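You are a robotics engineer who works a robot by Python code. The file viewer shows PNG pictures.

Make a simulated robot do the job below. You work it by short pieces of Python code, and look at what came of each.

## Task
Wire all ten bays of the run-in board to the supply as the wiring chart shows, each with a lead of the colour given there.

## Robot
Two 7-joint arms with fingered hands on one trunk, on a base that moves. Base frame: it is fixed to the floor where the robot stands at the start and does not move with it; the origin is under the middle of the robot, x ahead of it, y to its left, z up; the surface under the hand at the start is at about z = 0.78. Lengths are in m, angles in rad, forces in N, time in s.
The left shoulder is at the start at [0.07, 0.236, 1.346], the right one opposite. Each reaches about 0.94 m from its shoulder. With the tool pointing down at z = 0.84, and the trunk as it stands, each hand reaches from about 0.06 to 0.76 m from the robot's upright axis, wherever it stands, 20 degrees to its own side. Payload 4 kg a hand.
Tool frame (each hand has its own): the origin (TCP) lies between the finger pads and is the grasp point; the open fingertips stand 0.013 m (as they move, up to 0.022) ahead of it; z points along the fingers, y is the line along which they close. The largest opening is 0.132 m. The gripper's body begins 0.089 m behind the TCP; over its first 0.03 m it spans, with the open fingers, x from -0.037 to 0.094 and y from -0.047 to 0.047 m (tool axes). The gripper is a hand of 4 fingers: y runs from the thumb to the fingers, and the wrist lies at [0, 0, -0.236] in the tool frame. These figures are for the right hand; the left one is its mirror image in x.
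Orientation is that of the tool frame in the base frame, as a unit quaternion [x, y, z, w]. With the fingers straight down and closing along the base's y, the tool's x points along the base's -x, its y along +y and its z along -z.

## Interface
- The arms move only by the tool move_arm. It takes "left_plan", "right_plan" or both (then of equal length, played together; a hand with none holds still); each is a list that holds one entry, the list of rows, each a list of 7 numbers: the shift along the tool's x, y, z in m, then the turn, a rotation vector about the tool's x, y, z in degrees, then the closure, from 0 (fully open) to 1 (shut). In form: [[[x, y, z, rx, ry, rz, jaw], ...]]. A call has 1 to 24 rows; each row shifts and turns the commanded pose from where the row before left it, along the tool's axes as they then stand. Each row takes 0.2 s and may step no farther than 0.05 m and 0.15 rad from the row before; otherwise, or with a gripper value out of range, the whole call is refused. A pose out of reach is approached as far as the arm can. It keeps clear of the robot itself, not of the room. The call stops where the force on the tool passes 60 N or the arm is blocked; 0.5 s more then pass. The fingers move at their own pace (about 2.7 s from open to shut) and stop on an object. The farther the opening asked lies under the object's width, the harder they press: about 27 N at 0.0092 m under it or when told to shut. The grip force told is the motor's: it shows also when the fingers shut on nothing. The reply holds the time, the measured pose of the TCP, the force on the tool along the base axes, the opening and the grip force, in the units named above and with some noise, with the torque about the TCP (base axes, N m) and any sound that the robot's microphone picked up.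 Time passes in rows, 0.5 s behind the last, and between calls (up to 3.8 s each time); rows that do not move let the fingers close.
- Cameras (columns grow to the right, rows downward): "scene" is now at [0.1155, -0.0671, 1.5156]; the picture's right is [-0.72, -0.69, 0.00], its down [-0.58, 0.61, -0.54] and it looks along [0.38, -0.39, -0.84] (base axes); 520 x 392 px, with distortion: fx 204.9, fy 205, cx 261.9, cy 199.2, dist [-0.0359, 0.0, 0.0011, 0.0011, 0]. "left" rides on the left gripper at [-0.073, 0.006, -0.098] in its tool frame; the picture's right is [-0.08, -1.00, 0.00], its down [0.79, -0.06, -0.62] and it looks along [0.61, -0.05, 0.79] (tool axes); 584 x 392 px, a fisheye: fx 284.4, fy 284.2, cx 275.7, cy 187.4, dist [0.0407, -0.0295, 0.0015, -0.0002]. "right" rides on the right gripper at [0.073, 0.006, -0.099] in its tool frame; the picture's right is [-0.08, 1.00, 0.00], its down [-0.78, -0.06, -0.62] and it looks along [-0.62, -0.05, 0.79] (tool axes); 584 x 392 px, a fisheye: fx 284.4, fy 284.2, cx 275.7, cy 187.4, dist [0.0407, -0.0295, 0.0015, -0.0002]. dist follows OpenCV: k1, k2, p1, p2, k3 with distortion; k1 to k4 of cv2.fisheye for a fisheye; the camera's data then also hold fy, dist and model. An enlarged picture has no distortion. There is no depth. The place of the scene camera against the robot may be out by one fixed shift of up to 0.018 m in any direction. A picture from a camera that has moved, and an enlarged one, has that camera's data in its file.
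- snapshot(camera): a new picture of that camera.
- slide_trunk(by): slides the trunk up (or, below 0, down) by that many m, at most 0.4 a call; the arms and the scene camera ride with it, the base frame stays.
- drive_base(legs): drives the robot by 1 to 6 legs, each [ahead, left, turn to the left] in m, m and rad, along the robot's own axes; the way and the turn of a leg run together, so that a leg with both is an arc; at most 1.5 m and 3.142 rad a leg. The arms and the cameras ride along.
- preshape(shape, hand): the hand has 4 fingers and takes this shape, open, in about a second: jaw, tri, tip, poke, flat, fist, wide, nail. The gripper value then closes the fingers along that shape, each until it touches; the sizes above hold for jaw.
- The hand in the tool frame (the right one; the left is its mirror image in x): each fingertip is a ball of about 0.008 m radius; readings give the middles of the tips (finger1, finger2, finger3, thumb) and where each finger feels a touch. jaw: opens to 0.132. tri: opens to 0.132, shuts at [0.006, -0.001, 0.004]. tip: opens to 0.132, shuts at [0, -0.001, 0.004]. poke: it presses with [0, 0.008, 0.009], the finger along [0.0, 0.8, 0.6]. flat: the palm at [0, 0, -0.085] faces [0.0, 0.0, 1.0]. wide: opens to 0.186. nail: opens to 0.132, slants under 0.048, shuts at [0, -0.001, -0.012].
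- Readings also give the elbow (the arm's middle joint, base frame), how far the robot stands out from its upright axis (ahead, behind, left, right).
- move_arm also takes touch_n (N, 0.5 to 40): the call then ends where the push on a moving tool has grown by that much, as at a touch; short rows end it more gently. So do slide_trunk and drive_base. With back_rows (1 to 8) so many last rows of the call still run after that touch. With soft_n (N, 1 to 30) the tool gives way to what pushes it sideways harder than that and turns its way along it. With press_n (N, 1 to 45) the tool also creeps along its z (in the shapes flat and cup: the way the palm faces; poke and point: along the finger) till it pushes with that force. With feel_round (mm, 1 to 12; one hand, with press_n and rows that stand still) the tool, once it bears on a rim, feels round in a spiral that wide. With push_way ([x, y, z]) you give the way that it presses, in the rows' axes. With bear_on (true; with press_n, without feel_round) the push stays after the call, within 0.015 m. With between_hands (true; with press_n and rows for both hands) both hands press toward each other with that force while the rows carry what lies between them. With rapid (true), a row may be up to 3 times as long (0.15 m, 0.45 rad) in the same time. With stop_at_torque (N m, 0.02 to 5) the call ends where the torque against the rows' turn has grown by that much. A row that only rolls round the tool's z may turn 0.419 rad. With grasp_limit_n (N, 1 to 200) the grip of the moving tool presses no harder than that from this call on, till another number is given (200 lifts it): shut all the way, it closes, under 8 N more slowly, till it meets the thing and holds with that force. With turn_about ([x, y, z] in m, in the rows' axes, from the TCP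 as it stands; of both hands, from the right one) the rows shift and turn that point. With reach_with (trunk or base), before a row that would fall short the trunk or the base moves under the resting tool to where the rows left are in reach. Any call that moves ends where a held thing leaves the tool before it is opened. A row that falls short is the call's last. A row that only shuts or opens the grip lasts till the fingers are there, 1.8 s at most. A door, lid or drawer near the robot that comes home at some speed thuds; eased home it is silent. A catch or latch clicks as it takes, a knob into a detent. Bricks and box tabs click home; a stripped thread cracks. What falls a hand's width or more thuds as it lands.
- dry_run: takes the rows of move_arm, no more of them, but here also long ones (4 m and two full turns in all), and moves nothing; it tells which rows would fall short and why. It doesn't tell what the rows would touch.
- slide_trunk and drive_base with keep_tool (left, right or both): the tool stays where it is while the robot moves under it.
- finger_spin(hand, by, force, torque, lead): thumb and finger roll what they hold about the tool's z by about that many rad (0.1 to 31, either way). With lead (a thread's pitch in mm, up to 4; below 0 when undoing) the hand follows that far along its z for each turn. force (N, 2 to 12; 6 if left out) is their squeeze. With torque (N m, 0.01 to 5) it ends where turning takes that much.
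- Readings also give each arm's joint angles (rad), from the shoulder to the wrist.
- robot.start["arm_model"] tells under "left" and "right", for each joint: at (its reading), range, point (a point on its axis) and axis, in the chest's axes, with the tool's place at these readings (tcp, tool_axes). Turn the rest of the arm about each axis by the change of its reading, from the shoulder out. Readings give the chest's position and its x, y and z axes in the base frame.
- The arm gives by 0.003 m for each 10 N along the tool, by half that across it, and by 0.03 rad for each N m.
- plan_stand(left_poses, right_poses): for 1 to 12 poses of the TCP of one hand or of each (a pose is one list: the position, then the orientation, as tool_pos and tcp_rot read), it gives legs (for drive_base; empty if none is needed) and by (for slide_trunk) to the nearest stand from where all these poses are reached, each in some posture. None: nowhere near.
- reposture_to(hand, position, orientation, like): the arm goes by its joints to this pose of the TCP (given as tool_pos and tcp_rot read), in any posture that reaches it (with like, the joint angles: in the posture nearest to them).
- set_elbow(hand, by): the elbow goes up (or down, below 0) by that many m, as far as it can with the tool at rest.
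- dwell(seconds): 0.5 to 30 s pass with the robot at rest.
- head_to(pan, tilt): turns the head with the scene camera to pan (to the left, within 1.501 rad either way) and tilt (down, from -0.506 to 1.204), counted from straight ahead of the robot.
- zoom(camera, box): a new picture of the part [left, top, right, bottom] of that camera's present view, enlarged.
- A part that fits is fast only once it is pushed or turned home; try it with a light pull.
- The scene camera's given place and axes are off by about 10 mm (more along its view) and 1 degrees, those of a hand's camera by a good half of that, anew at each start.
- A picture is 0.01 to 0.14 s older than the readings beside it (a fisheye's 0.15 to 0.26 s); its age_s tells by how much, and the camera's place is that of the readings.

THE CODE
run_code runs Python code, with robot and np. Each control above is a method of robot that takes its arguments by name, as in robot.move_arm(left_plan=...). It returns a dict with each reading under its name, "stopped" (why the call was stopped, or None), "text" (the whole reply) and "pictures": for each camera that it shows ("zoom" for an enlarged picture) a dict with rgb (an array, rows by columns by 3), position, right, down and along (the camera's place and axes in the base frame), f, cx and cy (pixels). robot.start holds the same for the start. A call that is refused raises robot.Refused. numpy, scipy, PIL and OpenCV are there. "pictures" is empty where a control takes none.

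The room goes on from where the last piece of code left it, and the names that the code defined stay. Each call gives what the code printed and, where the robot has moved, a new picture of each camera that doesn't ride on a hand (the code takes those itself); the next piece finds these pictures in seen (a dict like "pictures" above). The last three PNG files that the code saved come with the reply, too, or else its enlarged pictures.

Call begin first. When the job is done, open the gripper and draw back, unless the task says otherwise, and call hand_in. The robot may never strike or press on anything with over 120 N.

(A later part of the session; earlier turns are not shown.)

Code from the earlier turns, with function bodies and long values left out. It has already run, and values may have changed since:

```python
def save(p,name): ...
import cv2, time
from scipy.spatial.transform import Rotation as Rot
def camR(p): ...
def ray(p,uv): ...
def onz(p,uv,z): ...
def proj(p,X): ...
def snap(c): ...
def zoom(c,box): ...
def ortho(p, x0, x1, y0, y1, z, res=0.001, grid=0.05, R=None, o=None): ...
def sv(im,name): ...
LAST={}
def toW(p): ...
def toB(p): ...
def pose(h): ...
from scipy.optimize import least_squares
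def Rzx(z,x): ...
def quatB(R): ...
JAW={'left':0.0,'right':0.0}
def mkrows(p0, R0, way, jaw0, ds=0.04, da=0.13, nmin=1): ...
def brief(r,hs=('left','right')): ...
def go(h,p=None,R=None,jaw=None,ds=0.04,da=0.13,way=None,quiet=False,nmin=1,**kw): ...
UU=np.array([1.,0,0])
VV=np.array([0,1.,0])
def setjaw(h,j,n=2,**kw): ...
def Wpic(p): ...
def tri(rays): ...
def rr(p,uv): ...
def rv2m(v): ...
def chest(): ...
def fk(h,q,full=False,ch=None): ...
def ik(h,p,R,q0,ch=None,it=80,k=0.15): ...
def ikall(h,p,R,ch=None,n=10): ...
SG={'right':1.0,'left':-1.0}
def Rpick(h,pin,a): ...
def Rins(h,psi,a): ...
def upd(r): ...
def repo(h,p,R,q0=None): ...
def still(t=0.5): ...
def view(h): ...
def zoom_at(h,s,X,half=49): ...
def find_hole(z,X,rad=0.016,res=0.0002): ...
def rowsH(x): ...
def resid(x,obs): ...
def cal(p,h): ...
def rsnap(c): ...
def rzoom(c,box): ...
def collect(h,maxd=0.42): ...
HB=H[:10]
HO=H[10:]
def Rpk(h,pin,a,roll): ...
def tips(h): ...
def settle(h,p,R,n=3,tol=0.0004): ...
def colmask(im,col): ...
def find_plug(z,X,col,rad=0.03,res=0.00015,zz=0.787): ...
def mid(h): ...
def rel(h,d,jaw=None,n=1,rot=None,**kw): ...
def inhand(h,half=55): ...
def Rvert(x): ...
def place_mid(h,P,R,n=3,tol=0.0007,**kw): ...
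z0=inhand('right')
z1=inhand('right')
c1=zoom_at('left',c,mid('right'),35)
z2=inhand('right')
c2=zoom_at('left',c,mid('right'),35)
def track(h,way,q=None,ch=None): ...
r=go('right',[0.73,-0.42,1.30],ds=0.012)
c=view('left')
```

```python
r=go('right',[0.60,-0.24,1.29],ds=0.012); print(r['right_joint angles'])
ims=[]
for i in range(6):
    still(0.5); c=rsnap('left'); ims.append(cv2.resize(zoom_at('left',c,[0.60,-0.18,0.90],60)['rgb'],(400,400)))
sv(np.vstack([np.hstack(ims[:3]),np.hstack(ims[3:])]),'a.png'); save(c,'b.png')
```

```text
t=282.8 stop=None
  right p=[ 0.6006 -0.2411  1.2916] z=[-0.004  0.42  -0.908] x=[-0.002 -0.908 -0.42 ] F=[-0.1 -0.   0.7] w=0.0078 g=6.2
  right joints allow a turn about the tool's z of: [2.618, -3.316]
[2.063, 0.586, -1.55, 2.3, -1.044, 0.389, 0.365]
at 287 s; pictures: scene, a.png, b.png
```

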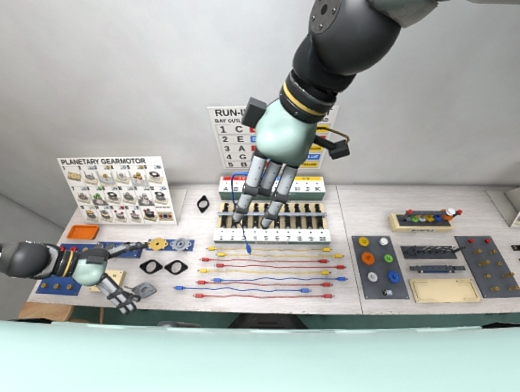

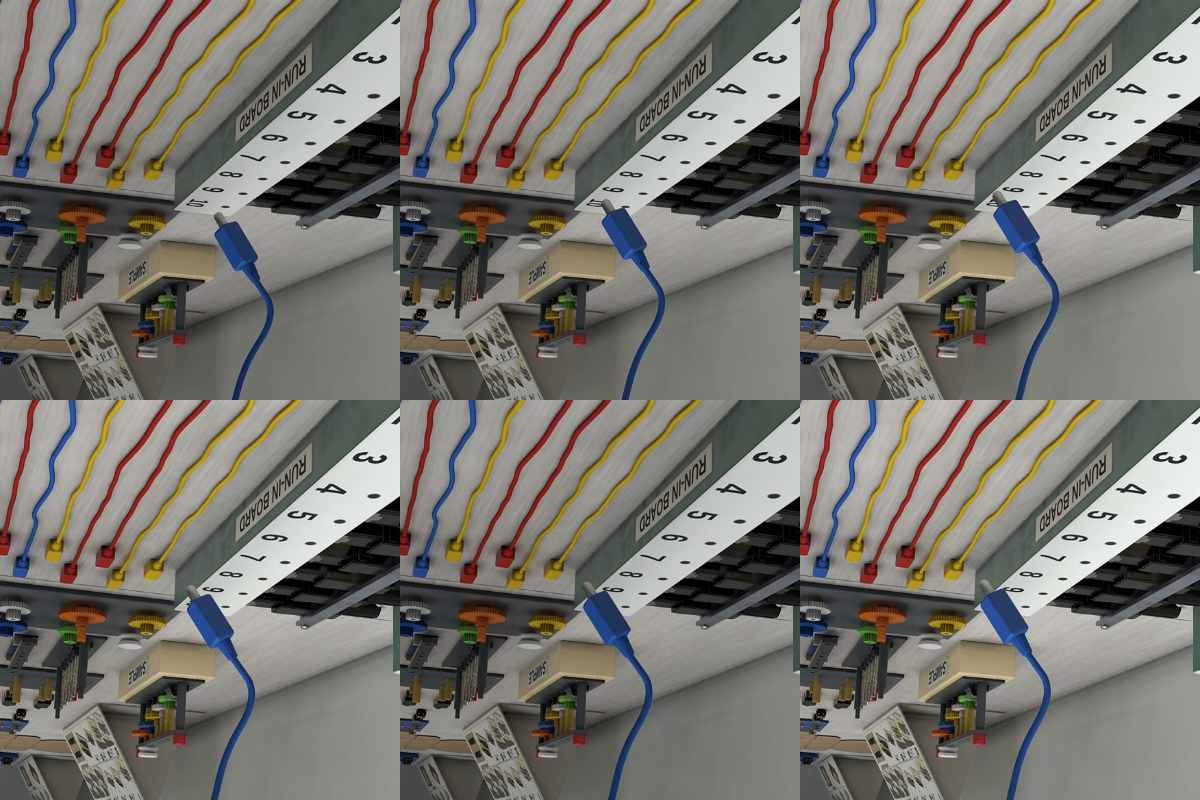

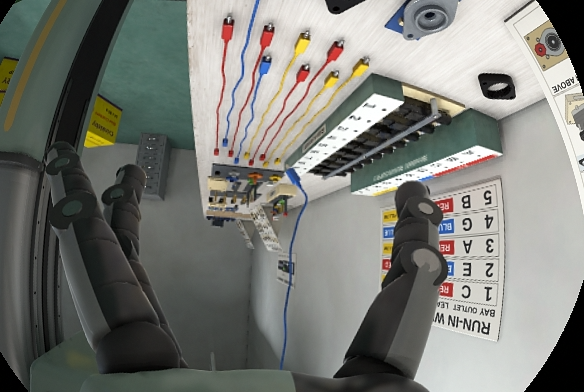

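```python
PL,PW,PH,PR=0.026,0.012,0.0105,0.0014   # body length,width,height,edge radius ; plug frame: x=pin dir, y=width, z=height
def plugverts(PH=None):
    PH_=globals()['PH'] if PH is None else PH
    S=np.array([[a,b,c] for a in(-1,0,1) for b in(-1,0,1) for c in(-1,0,1) if (a,b,c)!=(0,0,0)],float);S/=np.linalg.norm(S,axis=1)[:,None]
    B=[]
    for s in [(a,b,c) for a in(-1,1) for b in(-1,1) for c in(-1,1)]:
        s=np.array(s);ok=(S*s>=0).all(1);B.append(s*(np.array([PL,PW,PH_])/2-PR)+PR*S[ok])
    t=np.linspace(0,2*np.pi,16,endpoint=False)
    def ring(x,r): return np.c_[np.full(16,x),r*np.cos(t),r*np.sin(t)]
    return np.vstack(B),np.vstack([ring(-0.013,0.0038),ring(-0.023,0.0025)]),np.vstack([ring(0.013,0.0026),ring(0.0205,0.0026),ring(0.0222,0.0014)])
def hull(z,V):
    u=proj(z,V); i=cv2.convexHull(u.astype(np.float32),returnPoints=False).ravel(); return u[i]
def sdpoly(P,poly):
    a=poly;b=np.roll(poly,-1,0);e=b-a;n=np.c_[e[:,1],-e[:,0]];n/=np.linalg.norm(n,axis=1)[:,None]+1e-12
    if ((poly.mean(0)-a)*n).sum()>0: n=-n
    return (P@n.T-(a*n).sum(1)).max(1)
def softmask(im,col):
    f=cv2.GaussianBlur(im.astype(np.float32),(0,0),1.0);r,g,b=f[...,0],f[...,1],f[...,2]
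    if col=='blue': return ((b-r)>0.42*b)&(b-r>22)&(b>g+8)
    if col=='red': return ((r-g)>0.40*r)&(r-g>22)&(r-b>15)
    return ((r-b)>0.42*r)&(r-b>30)&(g>0.62*r)&(g-b>20)
def edgepts(z,col,C,rad=0.03,dark=55):
    m=softmask(z['rgb'],col).astype(np.uint8); m=cv2.morphologyEx(m,cv2.MORPH_CLOSE,np.ones((5,5),np.uint8))
    s=z['f']/((C-z['position'])@z['along']); u=proj(z,C)[0]
    k=int(0.0075*s)|1
    o=cv2.morphologyEx(m,cv2.MORPH_OPEN,cv2.getStructuringElement(cv2.MORPH_ELLIPSE,(k,k)))
    n,lab,st,cen=cv2.connectedComponentsWithStats(o)
    if n<2: return None
    i=1+np.argmin(np.linalg.norm(cen[1:]-u,axis=1)); core=(lab==i)
    near=cv2.dilate(core.astype(np.uint8),cv2.getStructuringElement(cv2.MORPH_ELLIPSE,(int(0.02*s)|1,)*2))
    n2,lab2=cv2.connectedComponents(m*near); mm=(lab2==np.bincount(lab2[core]).argmax()).astype(np.uint8)
    c=max(cv2.findContours(mm,cv2.RETR_EXTERNAL,cv2.CHAIN_APPROX_NONE)[0],key=len).reshape(-1,2)
    g=z['rgb'].max(2).astype(np.uint8).copy(); g[cv2.dilate(m,np.ones((5,5),np.uint8))>0]=255
    gd=cv2.erode(g,np.ones((11,11),np.uint8)); H_,W_=g.shape
    ok=(gd[c[:,1],c[:,0]]>dark)&(c[:,0]>1)&(c[:,1]>1)&(c[:,0]<W_-2)&(c[:,1]<H_-2)
    c=c[ok]; c=c[::max(1,len(c)//160)].astype(float)
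    yy,xx=np.nonzero(mm.astype(bool)&~cv2.dilate(core.astype(np.uint8),np.ones((int(0.003*s)|1,)*2,np.uint8)).astype(bool))
    tail=np.array([xx.mean(),yy.mean()]) if len(xx) else cen[i]
    return dict(pts=c,cen=cen[i],tail=tail,s=s)
def plugres(x,R0,zs,es,V):
    R=R0@rv2m(x[3:6]);out=[]
    for z,e in zip(zs,es):
        Hs=[hull(z,v@R.T+x[:3]) for v in V];P=e['pts']
        d=np.minimum(sdpoly(P,Hs[0]),sdpoly(P,Hs[1]))+0.4
        dp=sdpoly(P,Hs[2])
        d=np.where((d<0)&(np.abs(dp)<np.abs(d)),dp,d)
        out.append(d/e['s']*1000*np.sqrt(min(1,e['s']/8000)))
    return np.concatenate(out)
def Rxy(x,y):
    x=np.array(x,float);x/=np.linalg.norm(x);y=np.array(y,float);y=y-x*(x@y);y/=np.linalg.norm(y);return np.c_[x,y,np.cross(x,y)]
def fitplug(zs,col,C,R0=None,rolls=(0,30,60,90,120,150),prior=None,PH=None,dark=55):
    es=[edgepts(z,col,np.array(C),dark=dark) for z in zs]; V=plugverts(PH)
    if R0 is None:
        C,_=tri([rr(z,e['cen']) for z,e in zip(zs,es)]);T,_=tri([rr(z,e['tail']) for z,e in zip(zs,es)]);R0=Rxy(C-T,[0.3,1,0.1])
        es=[edgepts(z,col,np.array(C),dark=dark) for z in zs]
    res=[]
    for ro in rolls:
        Rr=R0@rv2m(np.array([np.radians(ro),0,0]))
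        fn=(lambda x:plugres(x,Rr,zs,es,V)) if prior is None else (lambda x:np.r_[plugres(x,Rr,zs,es,V),prior(x[:3],Rr@rv2m(x[3:6]))])
        s=least_squares(fn,np.r_[C,0,0,0],loss='soft_l1',f_scale=0.3,x_scale=[.001]*3+[.1]*3,diff_step=None,max_nfev=25)
        s=least_squares(fn,s.x,loss='cauchy',f_scale=0.12,x_scale=[.001]*3+[.1]*3,max_nfev=25)
        res.append((s.cost,s.x[:3],Rr@rv2m(s.x[3:6]),np.median(np.abs(s.fun))))
    res.sort(key=lambda t:t[0]); return res,es
def overlay(z,C,R,e=None,size=420,half=0.032):
    im=z['rgb'].copy();V=plugverts()
    if e is not None:
        for p in e['pts']: im[int(p[1]),int(p[0])]=(255,0,255)
    u=proj(z,C)[0];s=z['f']/((C-z['position'])@z['along']);k=size/(2*half*s)
    M=np.array([[k,0,size/2-k*u[0]],[0,k,size/2-k*u[1]]]);im=cv2.warpAffine(im,M,(size,size))
    for v in V: cv2.polylines(im,[((hull(z,v@R.T+C)@M[:,:2].T+M[:,2])*16).astype(np.int32)],True,(0,255,0),1,cv2.LINE_AA,4)
    cs=np.array([[a,b,c] for a in(-1,1) for b in(-1,1) for c in(-1,1)])*(np.array([PL,PW,PH])/2-0.0005);uu=proj(z,cs@R.T+C)@M[:,:2].T+M[:,2]
    far=np.argmax((cs@R.T+C-z['position'])@((C-z['position'])))
    for i in range(8):
        for j in range(i):
            if bin(i^j).count('1')==1 and far not in(i,j): cv2.line(im,tuple((uu[i]*16).astype(int)),tuple((uu[j]*16).astype(int)),(255,255,255),1,cv2.LINE_AA,4)
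    return im
def shot(h,C,w=0.04):
    s=rsnap(h); d=np.linalg.norm(np.array(C)-s['position']); half=int(np.clip(w/d*s['f'],45 if h!='scene' else 40,150))
    z=zoom_at(h,s,C,half); z['tool']=pose(h) if h!='scene' else None; return z
still(15)
C=np.array([0.59,-0.18,0.875])
z1=shot('left',C,0.06)
r=go('left',[0.57,-0.05,0.93],Rins('left',30,35)); still()
z2=shot('left',C,0.06)
r=go('left',[0.49,-0.10,0.93],Rins('left',70,35)); still()
z3=shot('left',C,0.06)
t0=time.time();res,es=fitplug([z1,z2,z3],'blue',C);print(time.time()-t0)
for q in res: print(round(q[0],2),q[1],q[2][:,0],q[2][:,1],q[3])
sv(np.hstack([overlay(z,res[0][1],res[0][2],e) for z,e in zip([z1,z2,z3],es)]),'a.png')
```

```text
t=304.6 stop=None
  left p=[ 0.5728 -0.0544  0.9297] z=[ 0.288 -0.496 -0.819] x=[ 0.414 -0.707  0.573] F=[ 0.2 -0.3  0.7] w=0.1315 g=0.0
  left joints allow a turn about the tool's z of: [2.269, -3.665]
t=307.0 stop=None
  left p=[ 0.4909 -0.1003  0.9325] z=[ 0.536 -0.201 -0.82 ] x=[ 0.771 -0.281  0.572] F=[-0.8 -1.2  0.2] w=0.1314 g=0.1
  left joints allow a turn about the tool's z of: [1.745, -4.363]
5.1442015171051025
8.0 [ 0.6048 -0.1915  0.9017] [-0.5001 -0.2418 -0.8315] [ 0.0921  0.9399 -0.3287] 0.11484402625412164
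8.05 [ 0.6048 -0.1915  0.9016] [-0.4934 -0.2527 -0.8323] [ 0.8687 -0.0947 -0.4862] 0.10734338061263592
8.05 [ 0.6048 -0.1915  0.9016] [-0.4934 -0.2527 -0.8323] [ 0.8687 -0.0947 -0.4862] 0.10734999128174942
8.05 [ 0.6048 -0.1915  0.9016] [-0.4934 -0.2527 -0.8323] [ 0.8687 -0.0947 -0.4862] 0.10735000934537205
9.46 [ 0.6045 -0.1906  0.9018] [-0.5108 -0.215  -0.8324] [ 0.4308  0.7739 -0.4642] 0.15854486381002378
9.46 [ 0.6045 -0.1906  0.9018] [-0.5108 -0.215  -0.8324] [-0.4308 -0.7739  0.4642] 0.15854547649186926
at 308 s; pictures: scene, a.png
```

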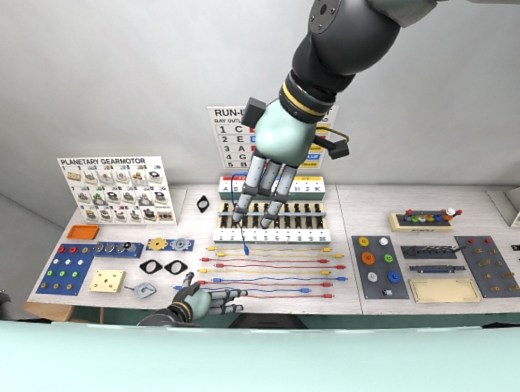

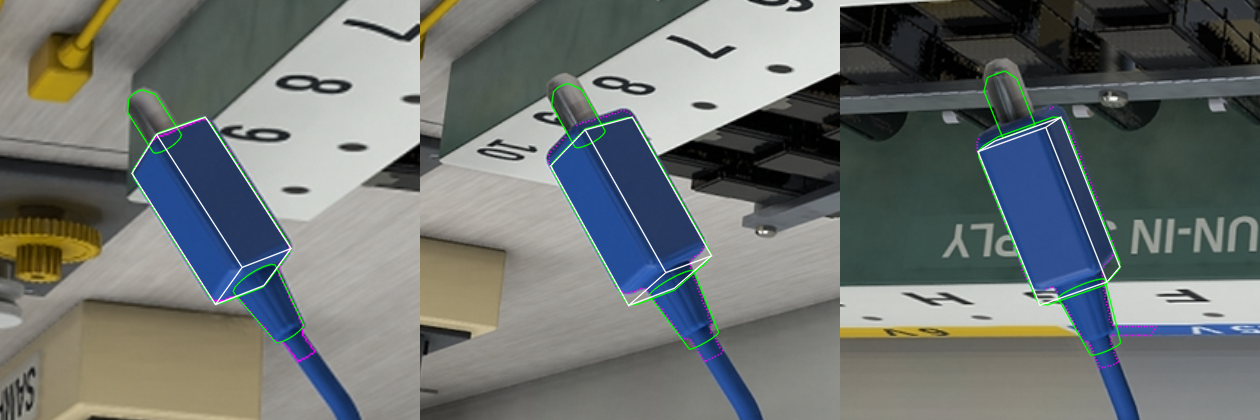

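```python
def fitfree(zs,es,C,R0,PH=None,sig=0.002,prior=None):
    V=plugverts(PH);n=len(zs)
    def fn(x):
        out=[]
        for i,(z,e) in enumerate(zip(zs,es)):
            y=x[:6].copy(); y[:3]+=x[6+2*i]*z['right']+x[7+2*i]*z['down']
            out.append(plugres(y,R0,[z],[e],V))
        out.append(x[6:]/sig*0.05)
        if prior is not None: out.append(prior(x[:3],R0@rv2m(x[3:6])))
        return np.concatenate(out)
    xs=[.001]*3+[.1]*3+[.001]*(2*n)
    s=least_squares(fn,np.r_[C,np.zeros(3+2*n)],loss='soft_l1',f_scale=0.3,x_scale=xs,max_nfev=15)
    s=least_squares(fn,s.x,loss='cauchy',f_scale=0.1,x_scale=xs,max_nfev=25)
    offs=[s.x[6+2*i]*z['right']+s.x[7+2*i]*z['down'] for i,z in enumerate(zs)]
    return s.cost,s.x[:3],R0@rv2m(s.x[3:6]),offs
best=None
for ph in [0.009,0.010,0.011,0.012]:
    for k in (0,1):
        q=fitfree([z1,z2,z3],es,res[k][1],res[k][2],ph); print(ph,k,round(q[0],3),q[1],q[2][:,0],q[2][:,1],(np.array(q[3])*1000).round(1).tolist())
        if best is None or q[0]<best[0][0]: best=(q,ph)
q,PH=best
sv(np.hstack([overlay(z,q[1]+o,q[2],e) for z,e,o in zip([z1,z2,z3],es,q[3])]),'a.png')
```

```text
0.009 0 6.305 [ 0.4808 -0.1302  0.5657] [-0.4675 -0.2935 -0.8338] [ 0.2851  0.8428 -0.4565] [[120.2, -47.7, 339.4], [118.1, -48.3, 338.7], [95.0, -45.1, 343.3]]
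0.009 1 6.575 [ 0.5788 -0.1887  0.9056] [-0.4617 -0.2906 -0.8381] [ 0.8816 -0.0461 -0.4697] [[23.9, 5.5, -1.9], [19.2, 12.4, -0.6], [3.9, 9.9, 2.0]]
0.01 0 5.212 [ 0.4894 -0.1424  0.5701] [-0.4977 -0.2398 -0.8335] [ 0.2239  0.8929 -0.3906] [[114.9, -47.3, 332.0], [114.0, -48.0, 330.7], [95.4, -37.7, 336.9]]
0.01 1 5.118 [ 0.4683 -0.1311  0.5035] [-0.4976 -0.2395 -0.8337] [ 0.8672 -0.1594 -0.4718] [[135.7, -57.3, 399.0], [134.9, -58.9, 397.4], [113.8, -47.5, 404.4]]
0.011 0 4.44 [ 0.606  -0.1937  0.8996] [-0.5072 -0.2242 -0.8322] [ 0.0343  0.9596 -0.2794] [[-0.4, -0.4, 1.5], [-0.9, -0.7, 0.2], [0.2, 0.6, -0.0]]
0.011 1 4.446 [ 0.6042 -0.1947  0.8998] [-0.5046 -0.2275 -0.8328] [ 0.8622 -0.0836 -0.4996] [[1.5, 0.1, 1.1], [0.8, 0.5, -0.0], [0.8, 2.4, 0.2]]
0.012 0 5.094 [ 0.624  -0.1911  0.8992] [-0.5076 -0.2228 -0.8323] [-0.0817  0.9741 -0.211 ] [[-18.0, -4.2, 1.7], [-16.3, -9.9, -1.2], [-3.7, -9.2, -2.1]]
0.012 1 5.094 [ 0.624  -0.1911  0.8992] [-0.5076 -0.2228 -0.8323] [ 0.8577 -0.0391 -0.5126] [[-18.0, -4.2, 1.7], [-16.3, -9.9, -1.2], [-3.7, -9.2, -2.1]]
at 308 s; pictures: a.png
```

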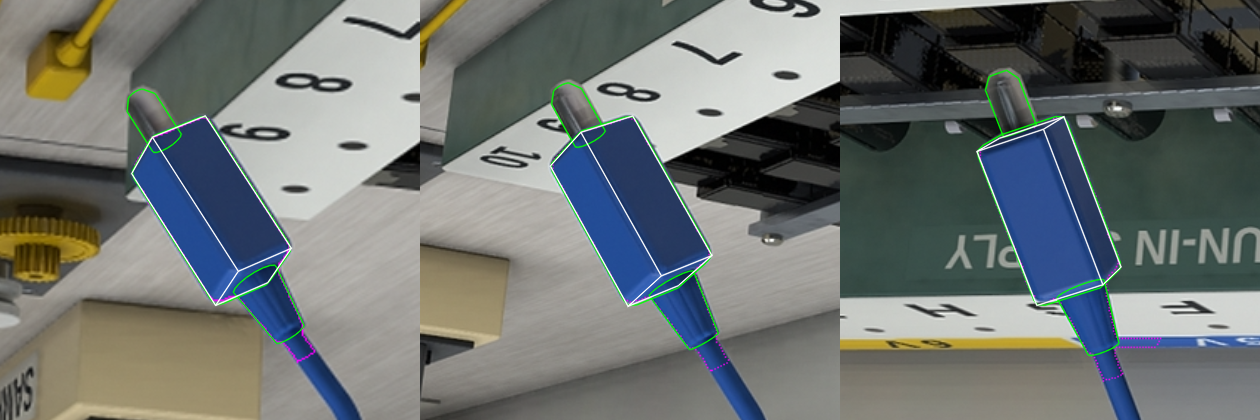

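```python
def rob(r,c): return np.sign(r)*c*np.sqrt(np.log1p((r/c)**2))
def fitfree(zs,es,C,R0,sig=0.0015,prior=None,cs=(0.5,0.12)):
    V=plugverts();n=len(zs);sig=np.ones(n)*sig
    def fn(x,c):
        out=[]
        for i,(z,e) in enumerate(zip(zs,es)):
            y=x[:6].copy(); y[:3]+=x[6+2*i]*z['right']+x[7+2*i]*z['down']
            out.append(rob(plugres(y,R0,[z],[e],V),c))
        out.append(x[6:]/np.repeat(sig,2)*0.4)
        if prior is not None: out.append(prior(x[:3],R0@rv2m(x[3:6])))
        return np.concatenate(out)
    xs=[.001]*3+[.1]*3+[.001]*(2*n);x=np.r_[C,np.zeros(3+2*n)]
    for c in cs: s=least_squares(fn,x,args=(c,),x_scale=xs,max_nfev=15);x=s.x
    offs=[x[6+2*i]*z['right']+x[7+2*i]*z['down'] for i,z in enumerate(zs)]
    return s.cost,x[:3],R0@rv2m(x[3:6]),offs
for PW,PH,PR in [(.012,.012,.0014),(.012,.012,.0022),(.0115,.0115,.0014),(.011,.011,.0014),(.012,.011,.0014),(.012,.011,.002),(.012,.010,.0014)]:
    for k in (0,1):
        q=fitfree([z1,z2,z3],es,res[k][1],res[k][2]); print(PW,PH,PR,k,round(q[0],3),q[1],q[2][:,0],q[2][:,1],(np.array(q[3])*1000).round(1).tolist())
```

```text
0.012 0.012 0.0014 0 7.463 [ 0.6071 -0.1959  0.8994] [-0.519  -0.198  -0.8315] [-0.0782  0.9797 -0.1844] [[-0.9, -0.4, 1.1], [-1.1, -0.7, -0.2], [0.6, 2.2, -0.4]]
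0.012 0.012 0.0014 1 7.463 [ 0.6071 -0.1959  0.8994] [-0.519  -0.198  -0.8315] [ 0.8512 -0.0307 -0.524 ] [[-0.9, -0.4, 1.1], [-1.1, -0.7, -0.2], [0.6, 2.2, -0.4]]
0.012 0.012 0.0022 0 5.403 [ 0.6048 -0.1924  0.9005] [-0.5072 -0.223  -0.8325] [-0.0081  0.9671 -0.2541] [[0.3, -0.1, 0.9], [-0.5, -0.2, -0.3], [-0.1, 0.2, -0.5]]
0.012 0.012 0.0022 1 5.403 [ 0.6048 -0.1924  0.9005] [-0.5072 -0.223  -0.8325] [ 0.8618 -0.1221 -0.4923] [[0.3, -0.1, 0.9], [-0.5, -0.2, -0.3], [-0.1, 0.2, -0.5]]
0.0115 0.0115 0.0014 0 5.745 [ 0.6052 -0.1931  0.9004] [-0.5048 -0.2272 -0.8328] [-0.009   0.9661 -0.258 ] [[0.2, -0.1, 0.9], [-0.5, -0.2, -0.3], [0.1, 0.7, -0.4]]
0.0115 0.0115 0.0014 1 5.745 [ 0.6052 -0.1931  0.9004] [-0.5048 -0.2272 -0.8328] [ 0.8632 -0.1227 -0.4897] [[0.2, -0.1, 0.9], [-0.5, -0.2, -0.3], [0.1, 0.7, -0.4]]
0.011 0.011 0.0014 0 7.469 [ 0.6032 -0.1901  0.9016] [-0.4908 -0.2551 -0.8331] [ 0.0969  0.9343 -0.3432] [[1.2, 0.1, 0.6], [0.0, 0.2, -0.5], [-0.5, -1.2, -0.4]]
0.011 0.011 0.0014 1 7.469 [ 0.6032 -0.1901  0.9016] [-0.4908 -0.2551 -0.8331] [ 0.8659 -0.2491 -0.4338] [[1.2, 0.1, 0.6], [0.0, 0.2, -0.5], [-0.5, -1.2, -0.4]]
0.012 0.011 0.0014 0 5.803 [ 0.6054 -0.1935  0.9003] [-0.5063 -0.2255 -0.8323] [ 0.0331  0.9594 -0.2801] [[0.1, -0.2, 0.9], [-0.6, -0.3, -0.3], [0.1, 0.8, -0.4]]
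0.012 0.011 0.0014 1 5.814 [ 0.6053 -0.1934  0.9003] [-0.5042 -0.2279 -0.833 ] [ 0.8622 -0.0775 -0.5007] [[0.1, -0.2, 0.9], [-0.5, -0.2, -0.3], [0.2, 0.8, -0.4]]
0.012 0.011 0.002 0 6.385 [ 0.603  -0.19    0.9014] [-0.4994 -0.2395 -0.8326] [ 0.0953  0.94   -0.3276] [[1.3, 0.1, 0.7], [0.1, 0.2, -0.4], [-0.6, -1.1, -0.7]]
0.012 0.011 0.002 1 6.553 [ 0.6028 -0.1895  0.9015] [-0.4944 -0.247  -0.8334] [ 0.8692 -0.1261 -0.4782] [[1.4, 0.2, 0.7], [0.1, 0.2, -0.4], [-0.7, -1.4, -0.6]]
0.012 0.01 0.0014 0 7.258 [ 0.6033 -0.1903  0.9013] [-0.4937 -0.2496 -0.8331] [ 0.1791  0.9082 -0.3783] [[1.2, 0.1, 0.7], [0.0, 0.2, -0.4], [-0.5, -1.1, -0.5]]
0.012 0.01 0.0014 1 7.387 [ 0.6031 -0.1898  0.9015] [-0.4862 -0.262  -0.8336] [ 0.8736 -0.1245 -0.4704] [[1.3, 0.1, 0.6], [0.0, 0.2, -0.5], [-0.6, -1.3, -0.4]]
at 308 s; pictures: none, as the robot has not moved
```

```python
PW,PH,PR=.012,.012,.0021
q=fitfree([z1,z2,z3],es,res[0][1],res[0][2]);Cp,Rp=q[1],q[2]
TIPM=np.array([0,-0.002,0.004])
def Rgrasp(h,d,w,a):
    a=np.radians(a); return Rzx(d*np.cos(a)-w*np.sin(a),SG[h]*(w*np.cos(a)+d*np.sin(a)))
def grasps(h,Cp,Rp,a=30,back=0.003):
    out=[]
    for w in [Rp[:,1],-Rp[:,1],Rp[:,2],-Rp[:,2]]:
        R=Rgrasp(h,Rp[:,0],w,a); p=Cp-back*Rp[:,0]-R@TIPM
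        qq,e,m=track(h,[(p-0.06*R[:,2],R),(p,R)])
        dev=Rot.from_matrix(Rins(h,35,a).T@R).magnitude()
        print('w',w.round(2),'z',R[:,2].round(2),'y',R[:,1].round(2),'err',round(e,4),'margin',round(m,2),'dev',round(dev,2),qq.round(1),'cam',(p+R@[SG[h]*0.085,0,-0.1]).round(3))
        out.append((p,R,w,e,m,dev))
    return out
G=grasps('left',Cp,Rp)
c0,C0=chest()
for cz in (1.43,1.36):
  for nm,P in [('A',HO[0]),('E',HO[4]),('G',HO[6]),('b1',HB[0]),('b9',HB[8])]:
    s=''
    for psi in (20,35,50):
        qq,e,m=ik('left',P+[0,0,0.016],Rins('left',psi,30),[0.9,0.6,-1.2,1.3,-0.6,0,-0.6],(np.r_[c0[:2],cz],C0)); s+=' | %d e%.3f m%.2f q4 %.1f'%(psi,e,m,qq[3])
    print(cz,nm,s)
```

```text
w [-0.01  0.97 -0.25] z [-0.43 -0.68 -0.6 ] y [-0.86  0.12  0.49] err 0.0 margin 0.11 dev 0.88 [ 1.   0.7 -1.6  1.5 -1.   0.5 -0.8] cam [ 0.628 -0.06   0.912]
w [ 0.01 -0.97  0.25] z [-0.44  0.29 -0.85] y [ 0.86 -0.12 -0.49] err 0.7519 margin 0.0 dev 2.5 [ 0.3 -0.4  0.1  1.6  1.5  0.7 -1.9] cam [ 0.634 -0.304  0.973]
w [ 0.86 -0.12 -0.49] z [-0.87 -0.13 -0.47] y [-0.01  0.97 -0.25] err 0.1449 margin 0.0 dev 2.28 [ 1.3 -0.1 -2.6  0.9 -0.5  1.5 -2. ] cam [ 0.739 -0.195  0.88 ]
w [-0.86  0.12  0.49] z [-0.01 -0.25 -0.97] y [ 0.01 -0.97  0.25] err 0.0 margin 0.06 dev 1.06 [-0.2 -0.1 -0.3  2.   0.4 -1.8 -1.6] cam [ 0.523 -0.169  1.005]
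1.43 A  | 20 e0.000 m0.46 q4 0.5 | 35 e0.000 m0.64 q4 0.8 | 50 e0.000 m0.72 q4 1.0
1.43 E  | 20 e0.000 m0.39 q4 0.4 | 35 e0.000 m0.53 q4 0.7 | 50 e0.000 m0.57 q4 0.9
1.43 G  | 20 e0.000 m0.00 q4 0.2 | 35 e0.000 m0.24 q4 0.4 | 50 e0.000 m0.33 q4 0.6
1.43 b1  | 20 e0.000 m0.73 q4 1.6 | 35 e0.000 m0.85 q4 1.7 | 50 e0.000 m0.78 q4 1.7
1.43 b9  | 20 e0.000 m0.47 q4 1.2 | 35 e0.000 m0.47 q4 1.3 | 50 e0.000 m0.44 q4 1.3
1.36 A  | 20 e0.000 m0.53 q4 0.8 | 35 e0.000 m0.58 q4 1.1 | 50 e0.000 m0.62 q4 1.2
1.36 E  | 20 e0.000 m0.55 q4 0.8 | 35 e0.000 m0.59 q4 1.0 | 50 e0.000 m0.63 q4 1.1
1.36 G  | 20 e0.000 m0.33 q4 0.5 | 35 e0.000 m0.42 q4 0.8 | 50 e0.000 m0.44 q4 0.9
1.36 b1  | 20 e0.000 m0.66 q4 1.8 | 35 e0.000 m0.66 q4 1.9 | 50 e0.000 m0.59 q4 1.9
1.36 b9  | 20 e0.000 m0.52 q4 1.4 | 35 e0.000 m0.51 q4 1.4 | 50 e0.000 m0.48 q4 1.5
at 308 s; pictures: none, as the robot has not moved
```

```python
pg,Rg=G[0][0],G[0][1]
r=go('left',way=[([0.56,-0.08,0.96],Rins('left',25,35),0.55),(pg-0.06*Rg[:,2],Rg,0.62)],ds=0.03); still()
z4=shot('left',Cp,0.04)
r=go('left',pg-0.022*Rg[:,2],Rg,ds=0.01); still()
z5=shot('left',Cp,0.04)
def refit(zs,col,C,R,sig=0.0015,**kw):
    es=[edgepts(z,col,C) for z in zs]; q=fitfree(zs,es,C,R,sig,**kw)
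    print('fit',round(q[0],2),q[1],q[2][:,0],q[2][:,1],(np.array(q[3])*1000).round(1).tolist())
    return q,np.hstack([overlay(z,q[1]+o,q[2],e) for z,e,o in zip(zs,es,q[3])][-3:])
q,im=refit([z2,z3,z4,z5],'blue',Cp,Rp,np.array([0.002,0.002,0.001,0.0005])); sv(im,'a.png')
save(rzoom('scene',[215,215,285,268]),'b.png')
```

```text
t=310.8 stop=None
  left p=[ 0.6313 -0.1485  0.9406] z=[-0.435 -0.675 -0.596] x=[ 0.262 -0.728  0.634] F=[-0.2 -0.5  0.3] w=0.0507 g=0.0
  left joints allow a turn about the tool's z of: [2.618, -4.014]
t=313.1 stop=None
  left p=[ 0.6177 -0.1744  0.9191] z=[-0.431 -0.674 -0.599] x=[ 0.264 -0.73   0.631] F=[ 0.5 -0.6 -0.8] w=0.0507 g=0.0
  left joints allow a turn about the tool's z of: [2.618, -4.014]
fit 9.21 [ 0.6053 -0.192   0.9003] [-0.5149 -0.2164 -0.8295] [ 0.0126  0.9656 -0.2598] [[-1.1, -0.6, -0.1], [-0.3, -0.5, -0.6], [-0.8, 0.1, 0.3], [0.2, -0.0, -0.0]]
at 314 s; pictures: scene, a.png, b.png
```

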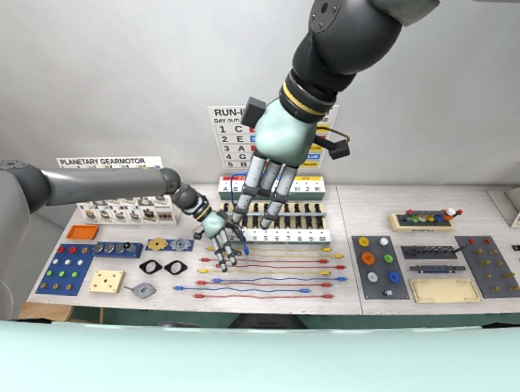

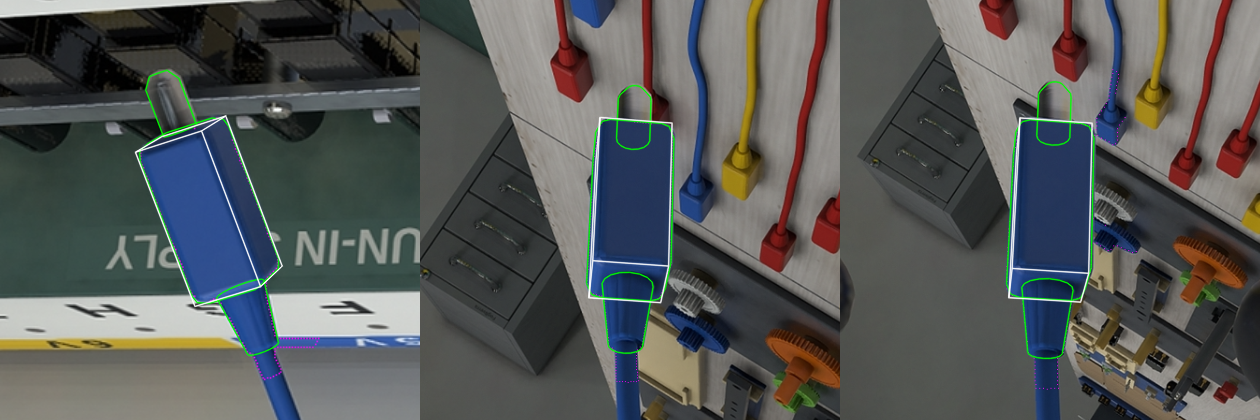

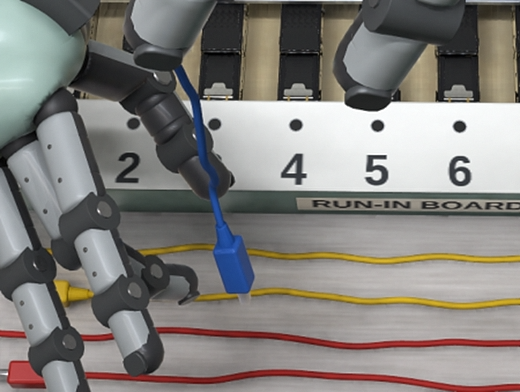

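```python
Cp,Rp=q[1],q[2]
Rg=Rgrasp('left',Rp[:,0],Rp[:,1],30); Pg=Cp-0.003*Rp[:,0]
r=setjaw('left',0.8,6)
def midoff(h): return (np.array(LAST[h+'_fingertips'][1])+np.array(LAST[h+'_fingertips'][3]))/2
place_mid('left',Pg,Rg,ds=0.01); print((tips('left')[[1,3]]-Cp)@Rp*1000)
still(); z6=shot('left',Cp,0.035)
r=setjaw('left',1.0,8,grasp_limit_n=10); brief(r,['left']); print(r['left_fingertips'],r.get('left_touch'))
still(); z7=shot('left',Cp,0.035)
sv(np.hstack([overlay(z6,Cp,Rp,size=584),overlay(z7,Cp,Rp,size=584)]),'a.png')
save(rzoom('scene',[215,215,285,268]),'b.png')
```

```text
[[ -2.622    0.5695 -21.5699]
 [ -2.7839   0.5658  21.7303]]
t=320.0 stop=None
  left p=[ 0.6082 -0.1872  0.9049] z=[-0.453 -0.674 -0.583] x=[ 0.249 -0.724  0.644] F=[ 0.5  0.  -0.7] w=0.0061 g=10.4
  left joints allow a turn about the tool's z of: [2.618, -4.014]
[[-0.0223, 0.0776, 0.0038], [0.0002, 0.0124, 0.0048], [0.0224, 0.0802, 0.0028], [0.0004, -0.0118, 0.0037]] [None, [0.0, 0.0065, 0.0051], None, [0.0003, -0.005, 0.0043]]
at 321 s; pictures: scene, a.png, b.png
```

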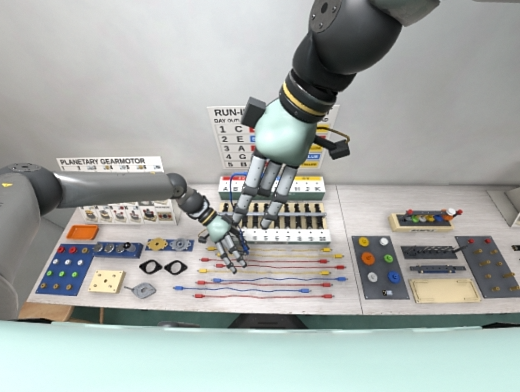

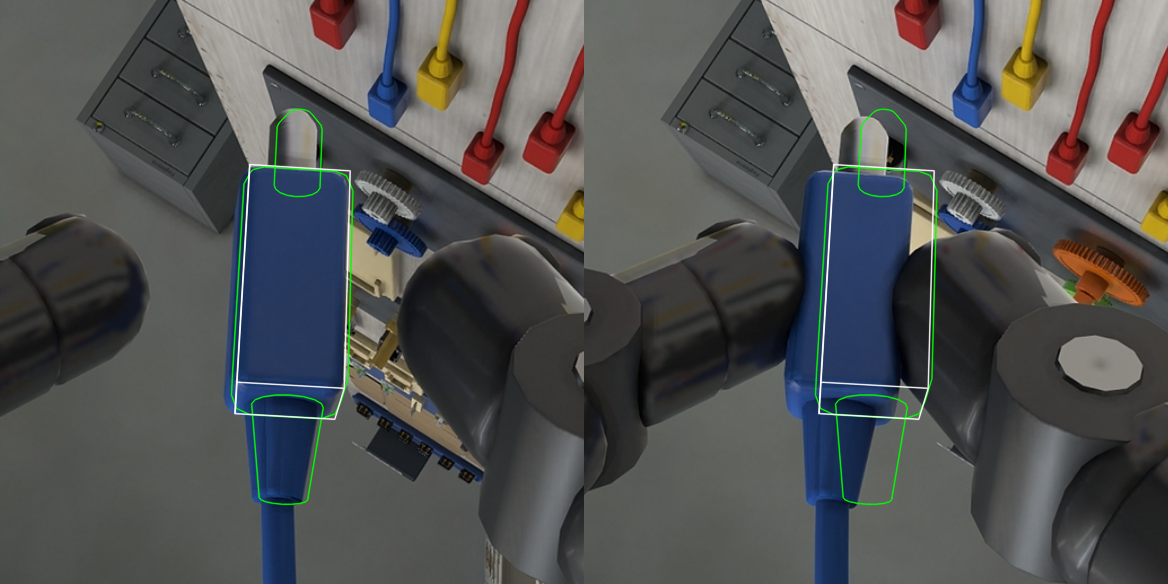

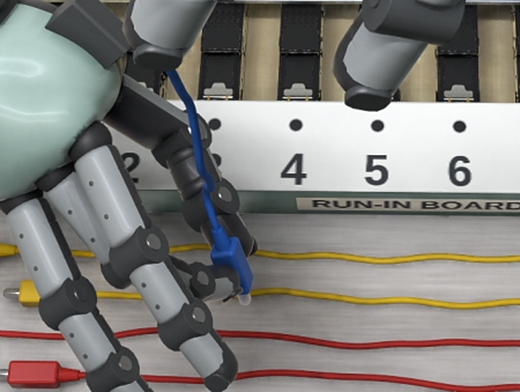

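```python
def go2(wl,wr,ds=0.025,da=0.12,quiet=False,**kw):
    # wl, wr : equal-length lists of (p,R,jaw)
    st={h:list(pose(h))+[JAW[h]] for h in('left','right')};rows={'left':[],'right':[]}
    for a,b in zip(wl,wr):
        tg={'left':a,'right':b};n=1
        for h in tg:
            p,R,j=st[h];t=tg[h];t=(p if t is None or t[0] is None else np.array(t[0],float),R if t is None or t[1] is None else t[1],None if t is None else t[2]);tg[h]=t
            n=int(max(n,np.ceil(np.linalg.norm(t[0]-p)/ds),np.ceil(Rot.from_matrix(R.T@t[1]).magnitude()/da)))
        for h in tg:
            p,R,j=st[h];rw,j=mkrows(p,R,[tg[h]],j,9,9,n);rows[h]+=rw;st[h]=[tg[h][0],tg[h][1],j]
    for i in range(0,len(rows['left']),24):
        r=upd(robot.move_arm(left_plan=[rows['left'][i:i+24]],right_plan=[rows['right'][i:i+24]],**kw))
        for h in rows: JAW[h]=rows[h][i:i+24][-1][6]
        if r['stopped']: break
    if not quiet or r['stopped'] or 'out of reach' in r['text']: brief(r)
    return r
r=setjaw('left',1.0,3,grasp_limit_n=18); print(r['left_width'],r['left_finger_force'],r['right_width'],r['right_finger_force'])
print(track('left',[([0.60,-0.13,1.02],Rins('left',10,30)),([0.61,-0.30,1.26],Rins('left',0,35))]))
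print(track('right',[([0.61,-0.45,1.12],Rins('right',0,40)),([0.60,-0.40,0.94],Rins('right',10,55))]))
r=go2([([0.60,-0.13,1.0],Rins('left',10,30),None),([0.61,-0.18,1.12],Rins('left',0,35),None)],[([0.61,-0.43,1.16],Rins('right',0,40),None),([0.60,-0.44,1.0],Rins('right',5,50),None)])
save(rzoom('scene',[150,120,400,310]),'a.png')
```

```text
0.0071 17.9 0.0078 6.4
(array([ 1.8144,  0.6538, -1.4852,  2.3246, -0.9919,  0.1866,  0.2591]), np.float64(3.247717884850344e-16), np.float64(0.08580116802010851))
(array([ 0.534 ,  1.2162, -1.3858,  1.968 , -0.3304,  0.2252, -1.0019]), np.float64(4.871527713159171e-16), np.float64(0.0656317272006346))
t=325.8 stop=None
  left p=[ 0.6099 -0.1813  1.1206] z=[-0.001 -0.574 -0.819] x=[-0.002 -0.819  0.574] F=[ 0.9 -0.6 -0.8] w=0.0070 g=17.9
  right p=[ 0.6027 -0.4376  1.    ] z=[ 0.066  0.762 -0.645] x=[-0.056 -0.642 -0.764] F=[ 0.1  0.2 -0.2] w=0.0077 g=6.2
  left joints allow a turn about the tool's z of: [2.618, -3.142] | right joints allow a turn about the tool's z of: [3.84, -2.094]
at 326 s; pictures: scene, a.png
```

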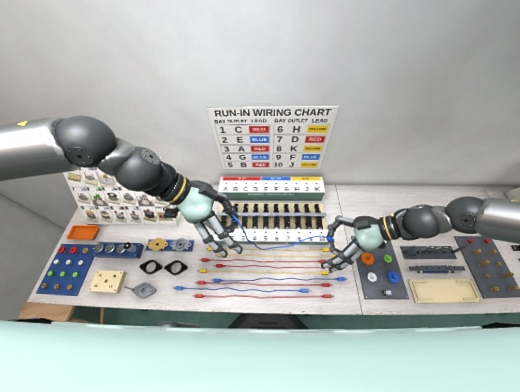

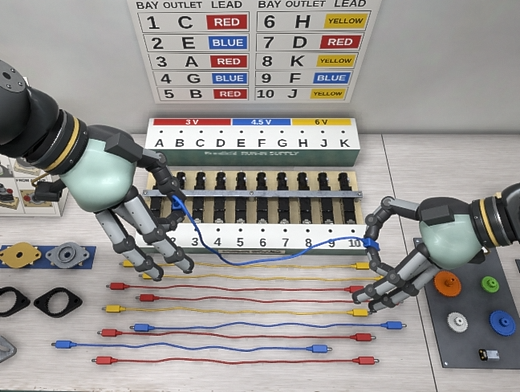

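```python
r=go2([([0.61,-0.28,1.25],Rins('left',0,35),None)],[([0.60,-0.37,0.94],Rins('right',10,55),None)],ds=0.015)
still(2)
save(rzoom('scene',[200,120,400,290]),'a.png')
save(rsnap('right'),'b.png');save(rsnap('left'),'c.png')
```

```text
t=328.9 stop=None
  left p=[ 0.6103 -0.279   1.2502] z=[-0.002 -0.573 -0.82 ] x=[-0.002 -0.82   0.573] F=[0.7 0.5 0.2] w=0.0070 g=18.1
  right p=[ 0.5985 -0.3718  0.9397] z=[ 0.146  0.811 -0.567] x=[-0.097 -0.559 -0.824] F=[ 0.5 -0.8 -0.8] w=0.0077 g=6.4
  left joints allow a turn about the tool's z of: [3.142, -2.793] | right joints allow a turn about the tool's z of: [3.84, -2.269]
at 331 s; pictures: scene, a.png, b.png, c.png
```

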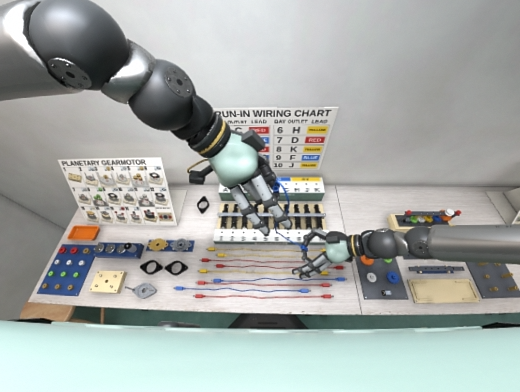

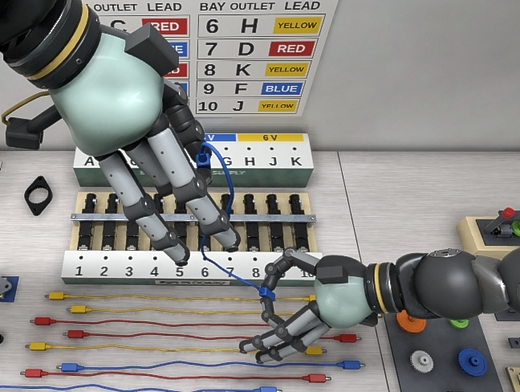

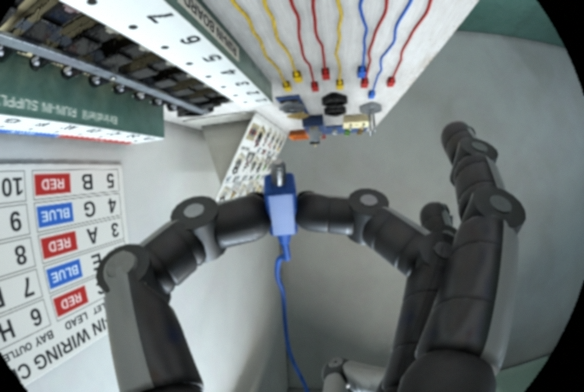

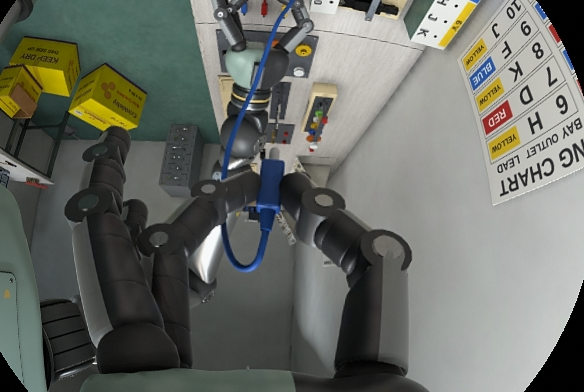

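```python
r=setjaw('right',0.7,4); brief(r,['right'])
p,R=pose('right')
r=go('right',p-0.07*R[:,2]+[0,-0.02,0.0],Rins('right',10,45),ds=0.015)
r=upd(robot.preshape(shape='tip',hand='right')); JAW['right']=0
r=setjaw('right',0.55,6)
still(8)
save(rsnap('right'),'b.png'); save(rzoom('scene',[200,120,400,290]),'a.png')
print(LAST['left_width'],LAST['left_finger_force'])
```

```text
t=333.3 stop=None
  right p=[ 0.5986 -0.3719  0.9397] z=[ 0.146  0.811 -0.567] x=[-0.097 -0.559 -0.824] F=[-0.7  0.2 -0.4] w=0.0391 g=0.1
  right joints allow a turn about the tool's z of: [4.014, -2.269]
t=335.2 stop=None
  right p=[ 0.5896 -0.4481  0.9809] z=[ 0.123  0.696 -0.708] x=[-0.117 -0.698 -0.706] F=[0.1 0.2 0.9] w=0.0389 g=0.0
  right joints allow a turn about the tool's z of: [3.84, -2.094]
0.007 17.8
at 348 s; pictures: scene, b.png, a.png
```

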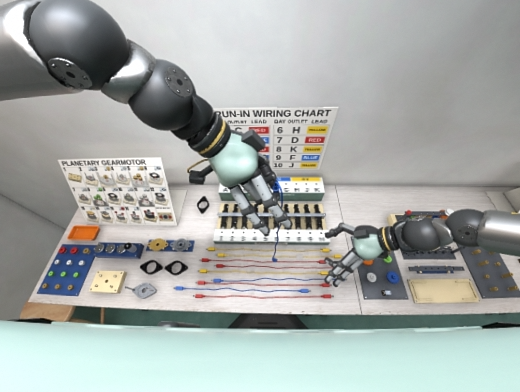

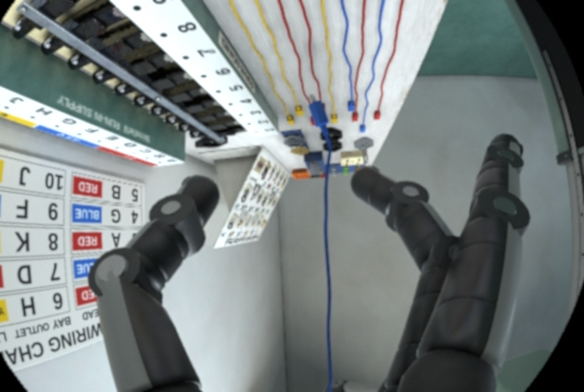

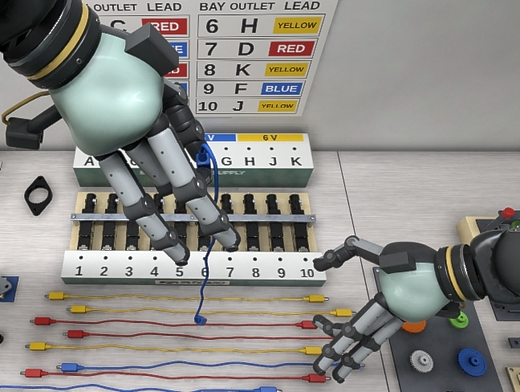

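```python
s1=rsnap('right');s2=rsnap('scene')
C,e=tri([rr(s1,[317,112]),rr(s2,[275,259])]);print(C,e)
def survey(h,col,C,specs=((65,35),(30,35),(0,35)),dist=0.075):
    zs=[]
    for psi,a in specs:
        R=Rins(h,psi,a); r=go(h,C-dist*R[:,2]+0.02*SG[h]*R[:,0],R,ds=0.03,quiet=True); still()
        zs.append(shot(h,C,0.055))
    res,es=fitplug(zs,col,C,rolls=(0,30,60))
    qs=sorted([fitfree(zs,es,t[1],t[2]) for t in res],key=lambda q:q[0]);q=qs[0]
    print('costs',[round(t[0],2) for t in qs],'C',q[1],'d',q[2][:,0],'n',q[2][:,1],(np.array(q[3])*1000).round(1).tolist())
    return zs,q,np.hstack([overlay(z,q[1]+o,q[2],e) for z,e,o in zip(zs,es,q[3])])
zs,q,im=survey('right','blue',C); sv(im,'a.png')
G=grasps('right',q[1],q[2])
```

```text
[ 0.5861 -0.3081  0.8871] [np.float64(0.004652053204497478), np.float64(0.0046520532044975116)]
costs [np.float64(6.83), np.float64(6.83), np.float64(6.83)] C [ 0.5842 -0.2884  0.8792] d [ 0.2372 -0.2708 -0.9329] n [ 0.578   0.8112 -0.0885] [[0.4, -1.4, -0.3], [-0.3, 0.2, -0.0], [-1.1, 0.4, 0.9]]
w [ 0.58  0.81 -0.09] z [-0.08 -0.64 -0.76] y [ 0.78 -0.52  0.35] err 0.1052 margin 0.0 dev 3.13 [ 1.2 -0.4 -2.4  1.  -1.5  0.2 -2.4] cam [ 0.646 -0.174  0.916]
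w [-0.58 -0.81  0.09] z [ 0.49  0.17 -0.85] y [-0.78  0.52 -0.35] err 0.0 margin 0.24 dev 0.37 [ 0.9  0.5 -2.1  2.1 -0.2 -1.3 -0.4] cam [ 0.498 -0.376  0.937]
w [ 0.78 -0.52  0.35] z [-0.18  0.02 -0.98] y [-0.58 -0.81  0.09] err 0.0 margin 0.3 dev 1.61 [ 1.3  0.3 -2.   1.7 -1.1 -0.2 -1.1] cam [ 0.669 -0.341  0.97 ]
w [-0.78  0.52 -0.35] z [ 0.6  -0.49 -0.63] y [ 0.58  0.81 -0.09] err 0.0309 margin 0.0 dev 1.6 [-0.4 -0.4 -0.8  1.4  1.4 -0.1 -1.6] cam [ 0.475 -0.208  0.882]
at 354 s; pictures: scene, a.png
```

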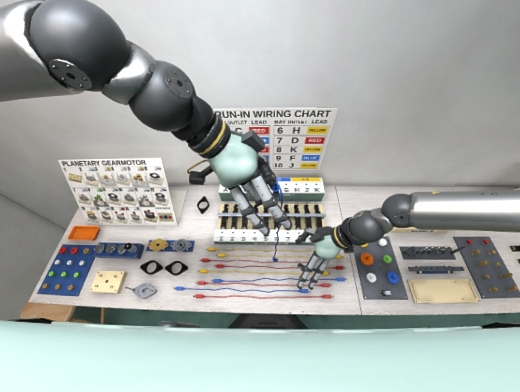

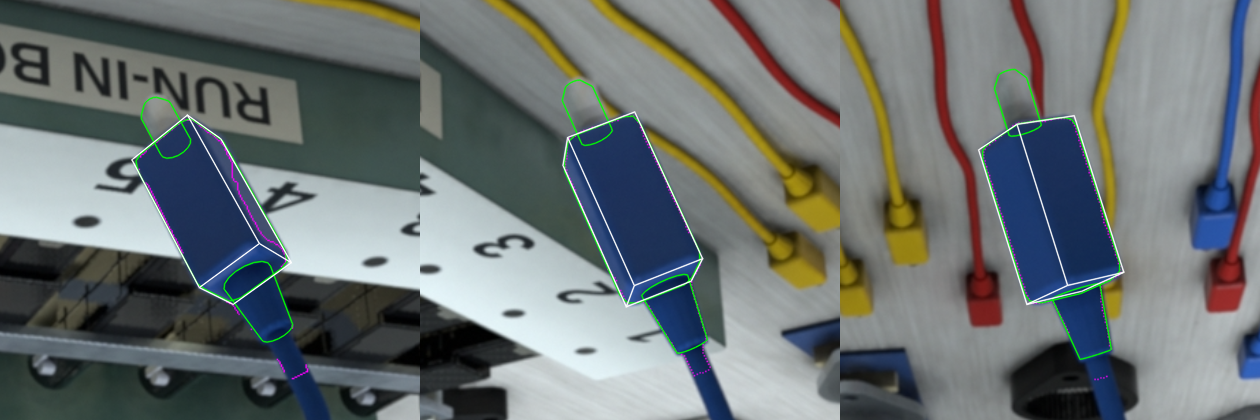

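```python
def softmask(im,col):
    f=cv2.GaussianBlur(im.astype(np.float32),(0,0),1.0);r,g,b=f[...,0],f[...,1],f[...,2]
    if col=='blue': return ((b-r)>0.30*b)&(b-r>22)&(b>g+12)
    if col=='red': return ((r-g)>0.30*r)&(r-g>22)&(r-b>15)&(g-b<0.22*r)
    return ((r-b)>0.35*r)&(r-b>30)&(g>0.62*r)&(g-b>20)
HELD={}
def approach(h,col,zs,q,w,a=30):
    Cp,Rp=q[1],q[2]
    def near(Rp): return max([Rp[:,1],-Rp[:,1],Rp[:,2],-Rp[:,2]],key=lambda v:v@w)
    Rg=Rgrasp(h,Rp[:,0],near(Rp),a);pg=Cp-0.003*Rp[:,0]-Rg@TIPM
    r=go(h,way=[(pg-0.065*Rg[:,2],Rg,0.62),(pg-0.025*Rg[:,2],Rg,0.72)],ds=0.02,quiet=True); still()
    z5=shot(h,Cp,0.04); zs=zs+[z5]
    q,im=refit(zs,col,Cp,Rp,np.r_[np.full(len(zs)-1,0.0015),0.0005]);Cp,Rp=q[1],q[2]
    Rg=Rgrasp(h,Rp[:,0],near(Rp),a);Pg=Cp-0.003*Rp[:,0]
    setjaw(h,0.78,3)
    place_mid(h,Pg,Rg,ds=0.01); still(); print('balls in plug frame',((tips(h)[[1,3]]-Cp)@Rp*1000).round(1).tolist())
    z6=shot(h,Cp,0.035)
    return Cp,Rp,im,overlay(z6,Cp,Rp)
def closeon(h,Cp,Rp,f=18):
    r=setjaw(h,1.0,8,grasp_limit_n=10); r=setjaw(h,1.0,2,grasp_limit_n=f); print('w',r[h+'_width'],'g',r[h+'_finger_force'],r[h+'_fingertips'][1::2],r.get(h+'_touch'))
    p,R=pose(h); c=R.T@(Cp-p); c[1]=midoff(h)[1]+0.0006; HELD[h]=(c,R.T@Rp)
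    still(); z7=shot(h,Cp,0.035); p,R=pose(h)
    return overlay(z7,p+R@c,R@HELD[h][1])
Cp,Rp,im,im2=approach('right','blue',zs,q,G[1][2])
sv(np.hstack([im[:,-840:],im2]),'a.png')
```

```text
fit 6.69 [ 0.583  -0.2914  0.88  ] [ 0.2382 -0.2676 -0.9336] [ 0.5951  0.7999 -0.0775] [[-0.2, 0.6, -0.0], [-0.4, 0.5, 0.6], [0.2, 0.5, 1.5], [0.1, -0.2, -0.2]]
balls in plug frame [[-1.8, -0.2, -23.8], [-3.1, 0.3, 23.8]]
at 361 s; pictures: scene, a.png
```

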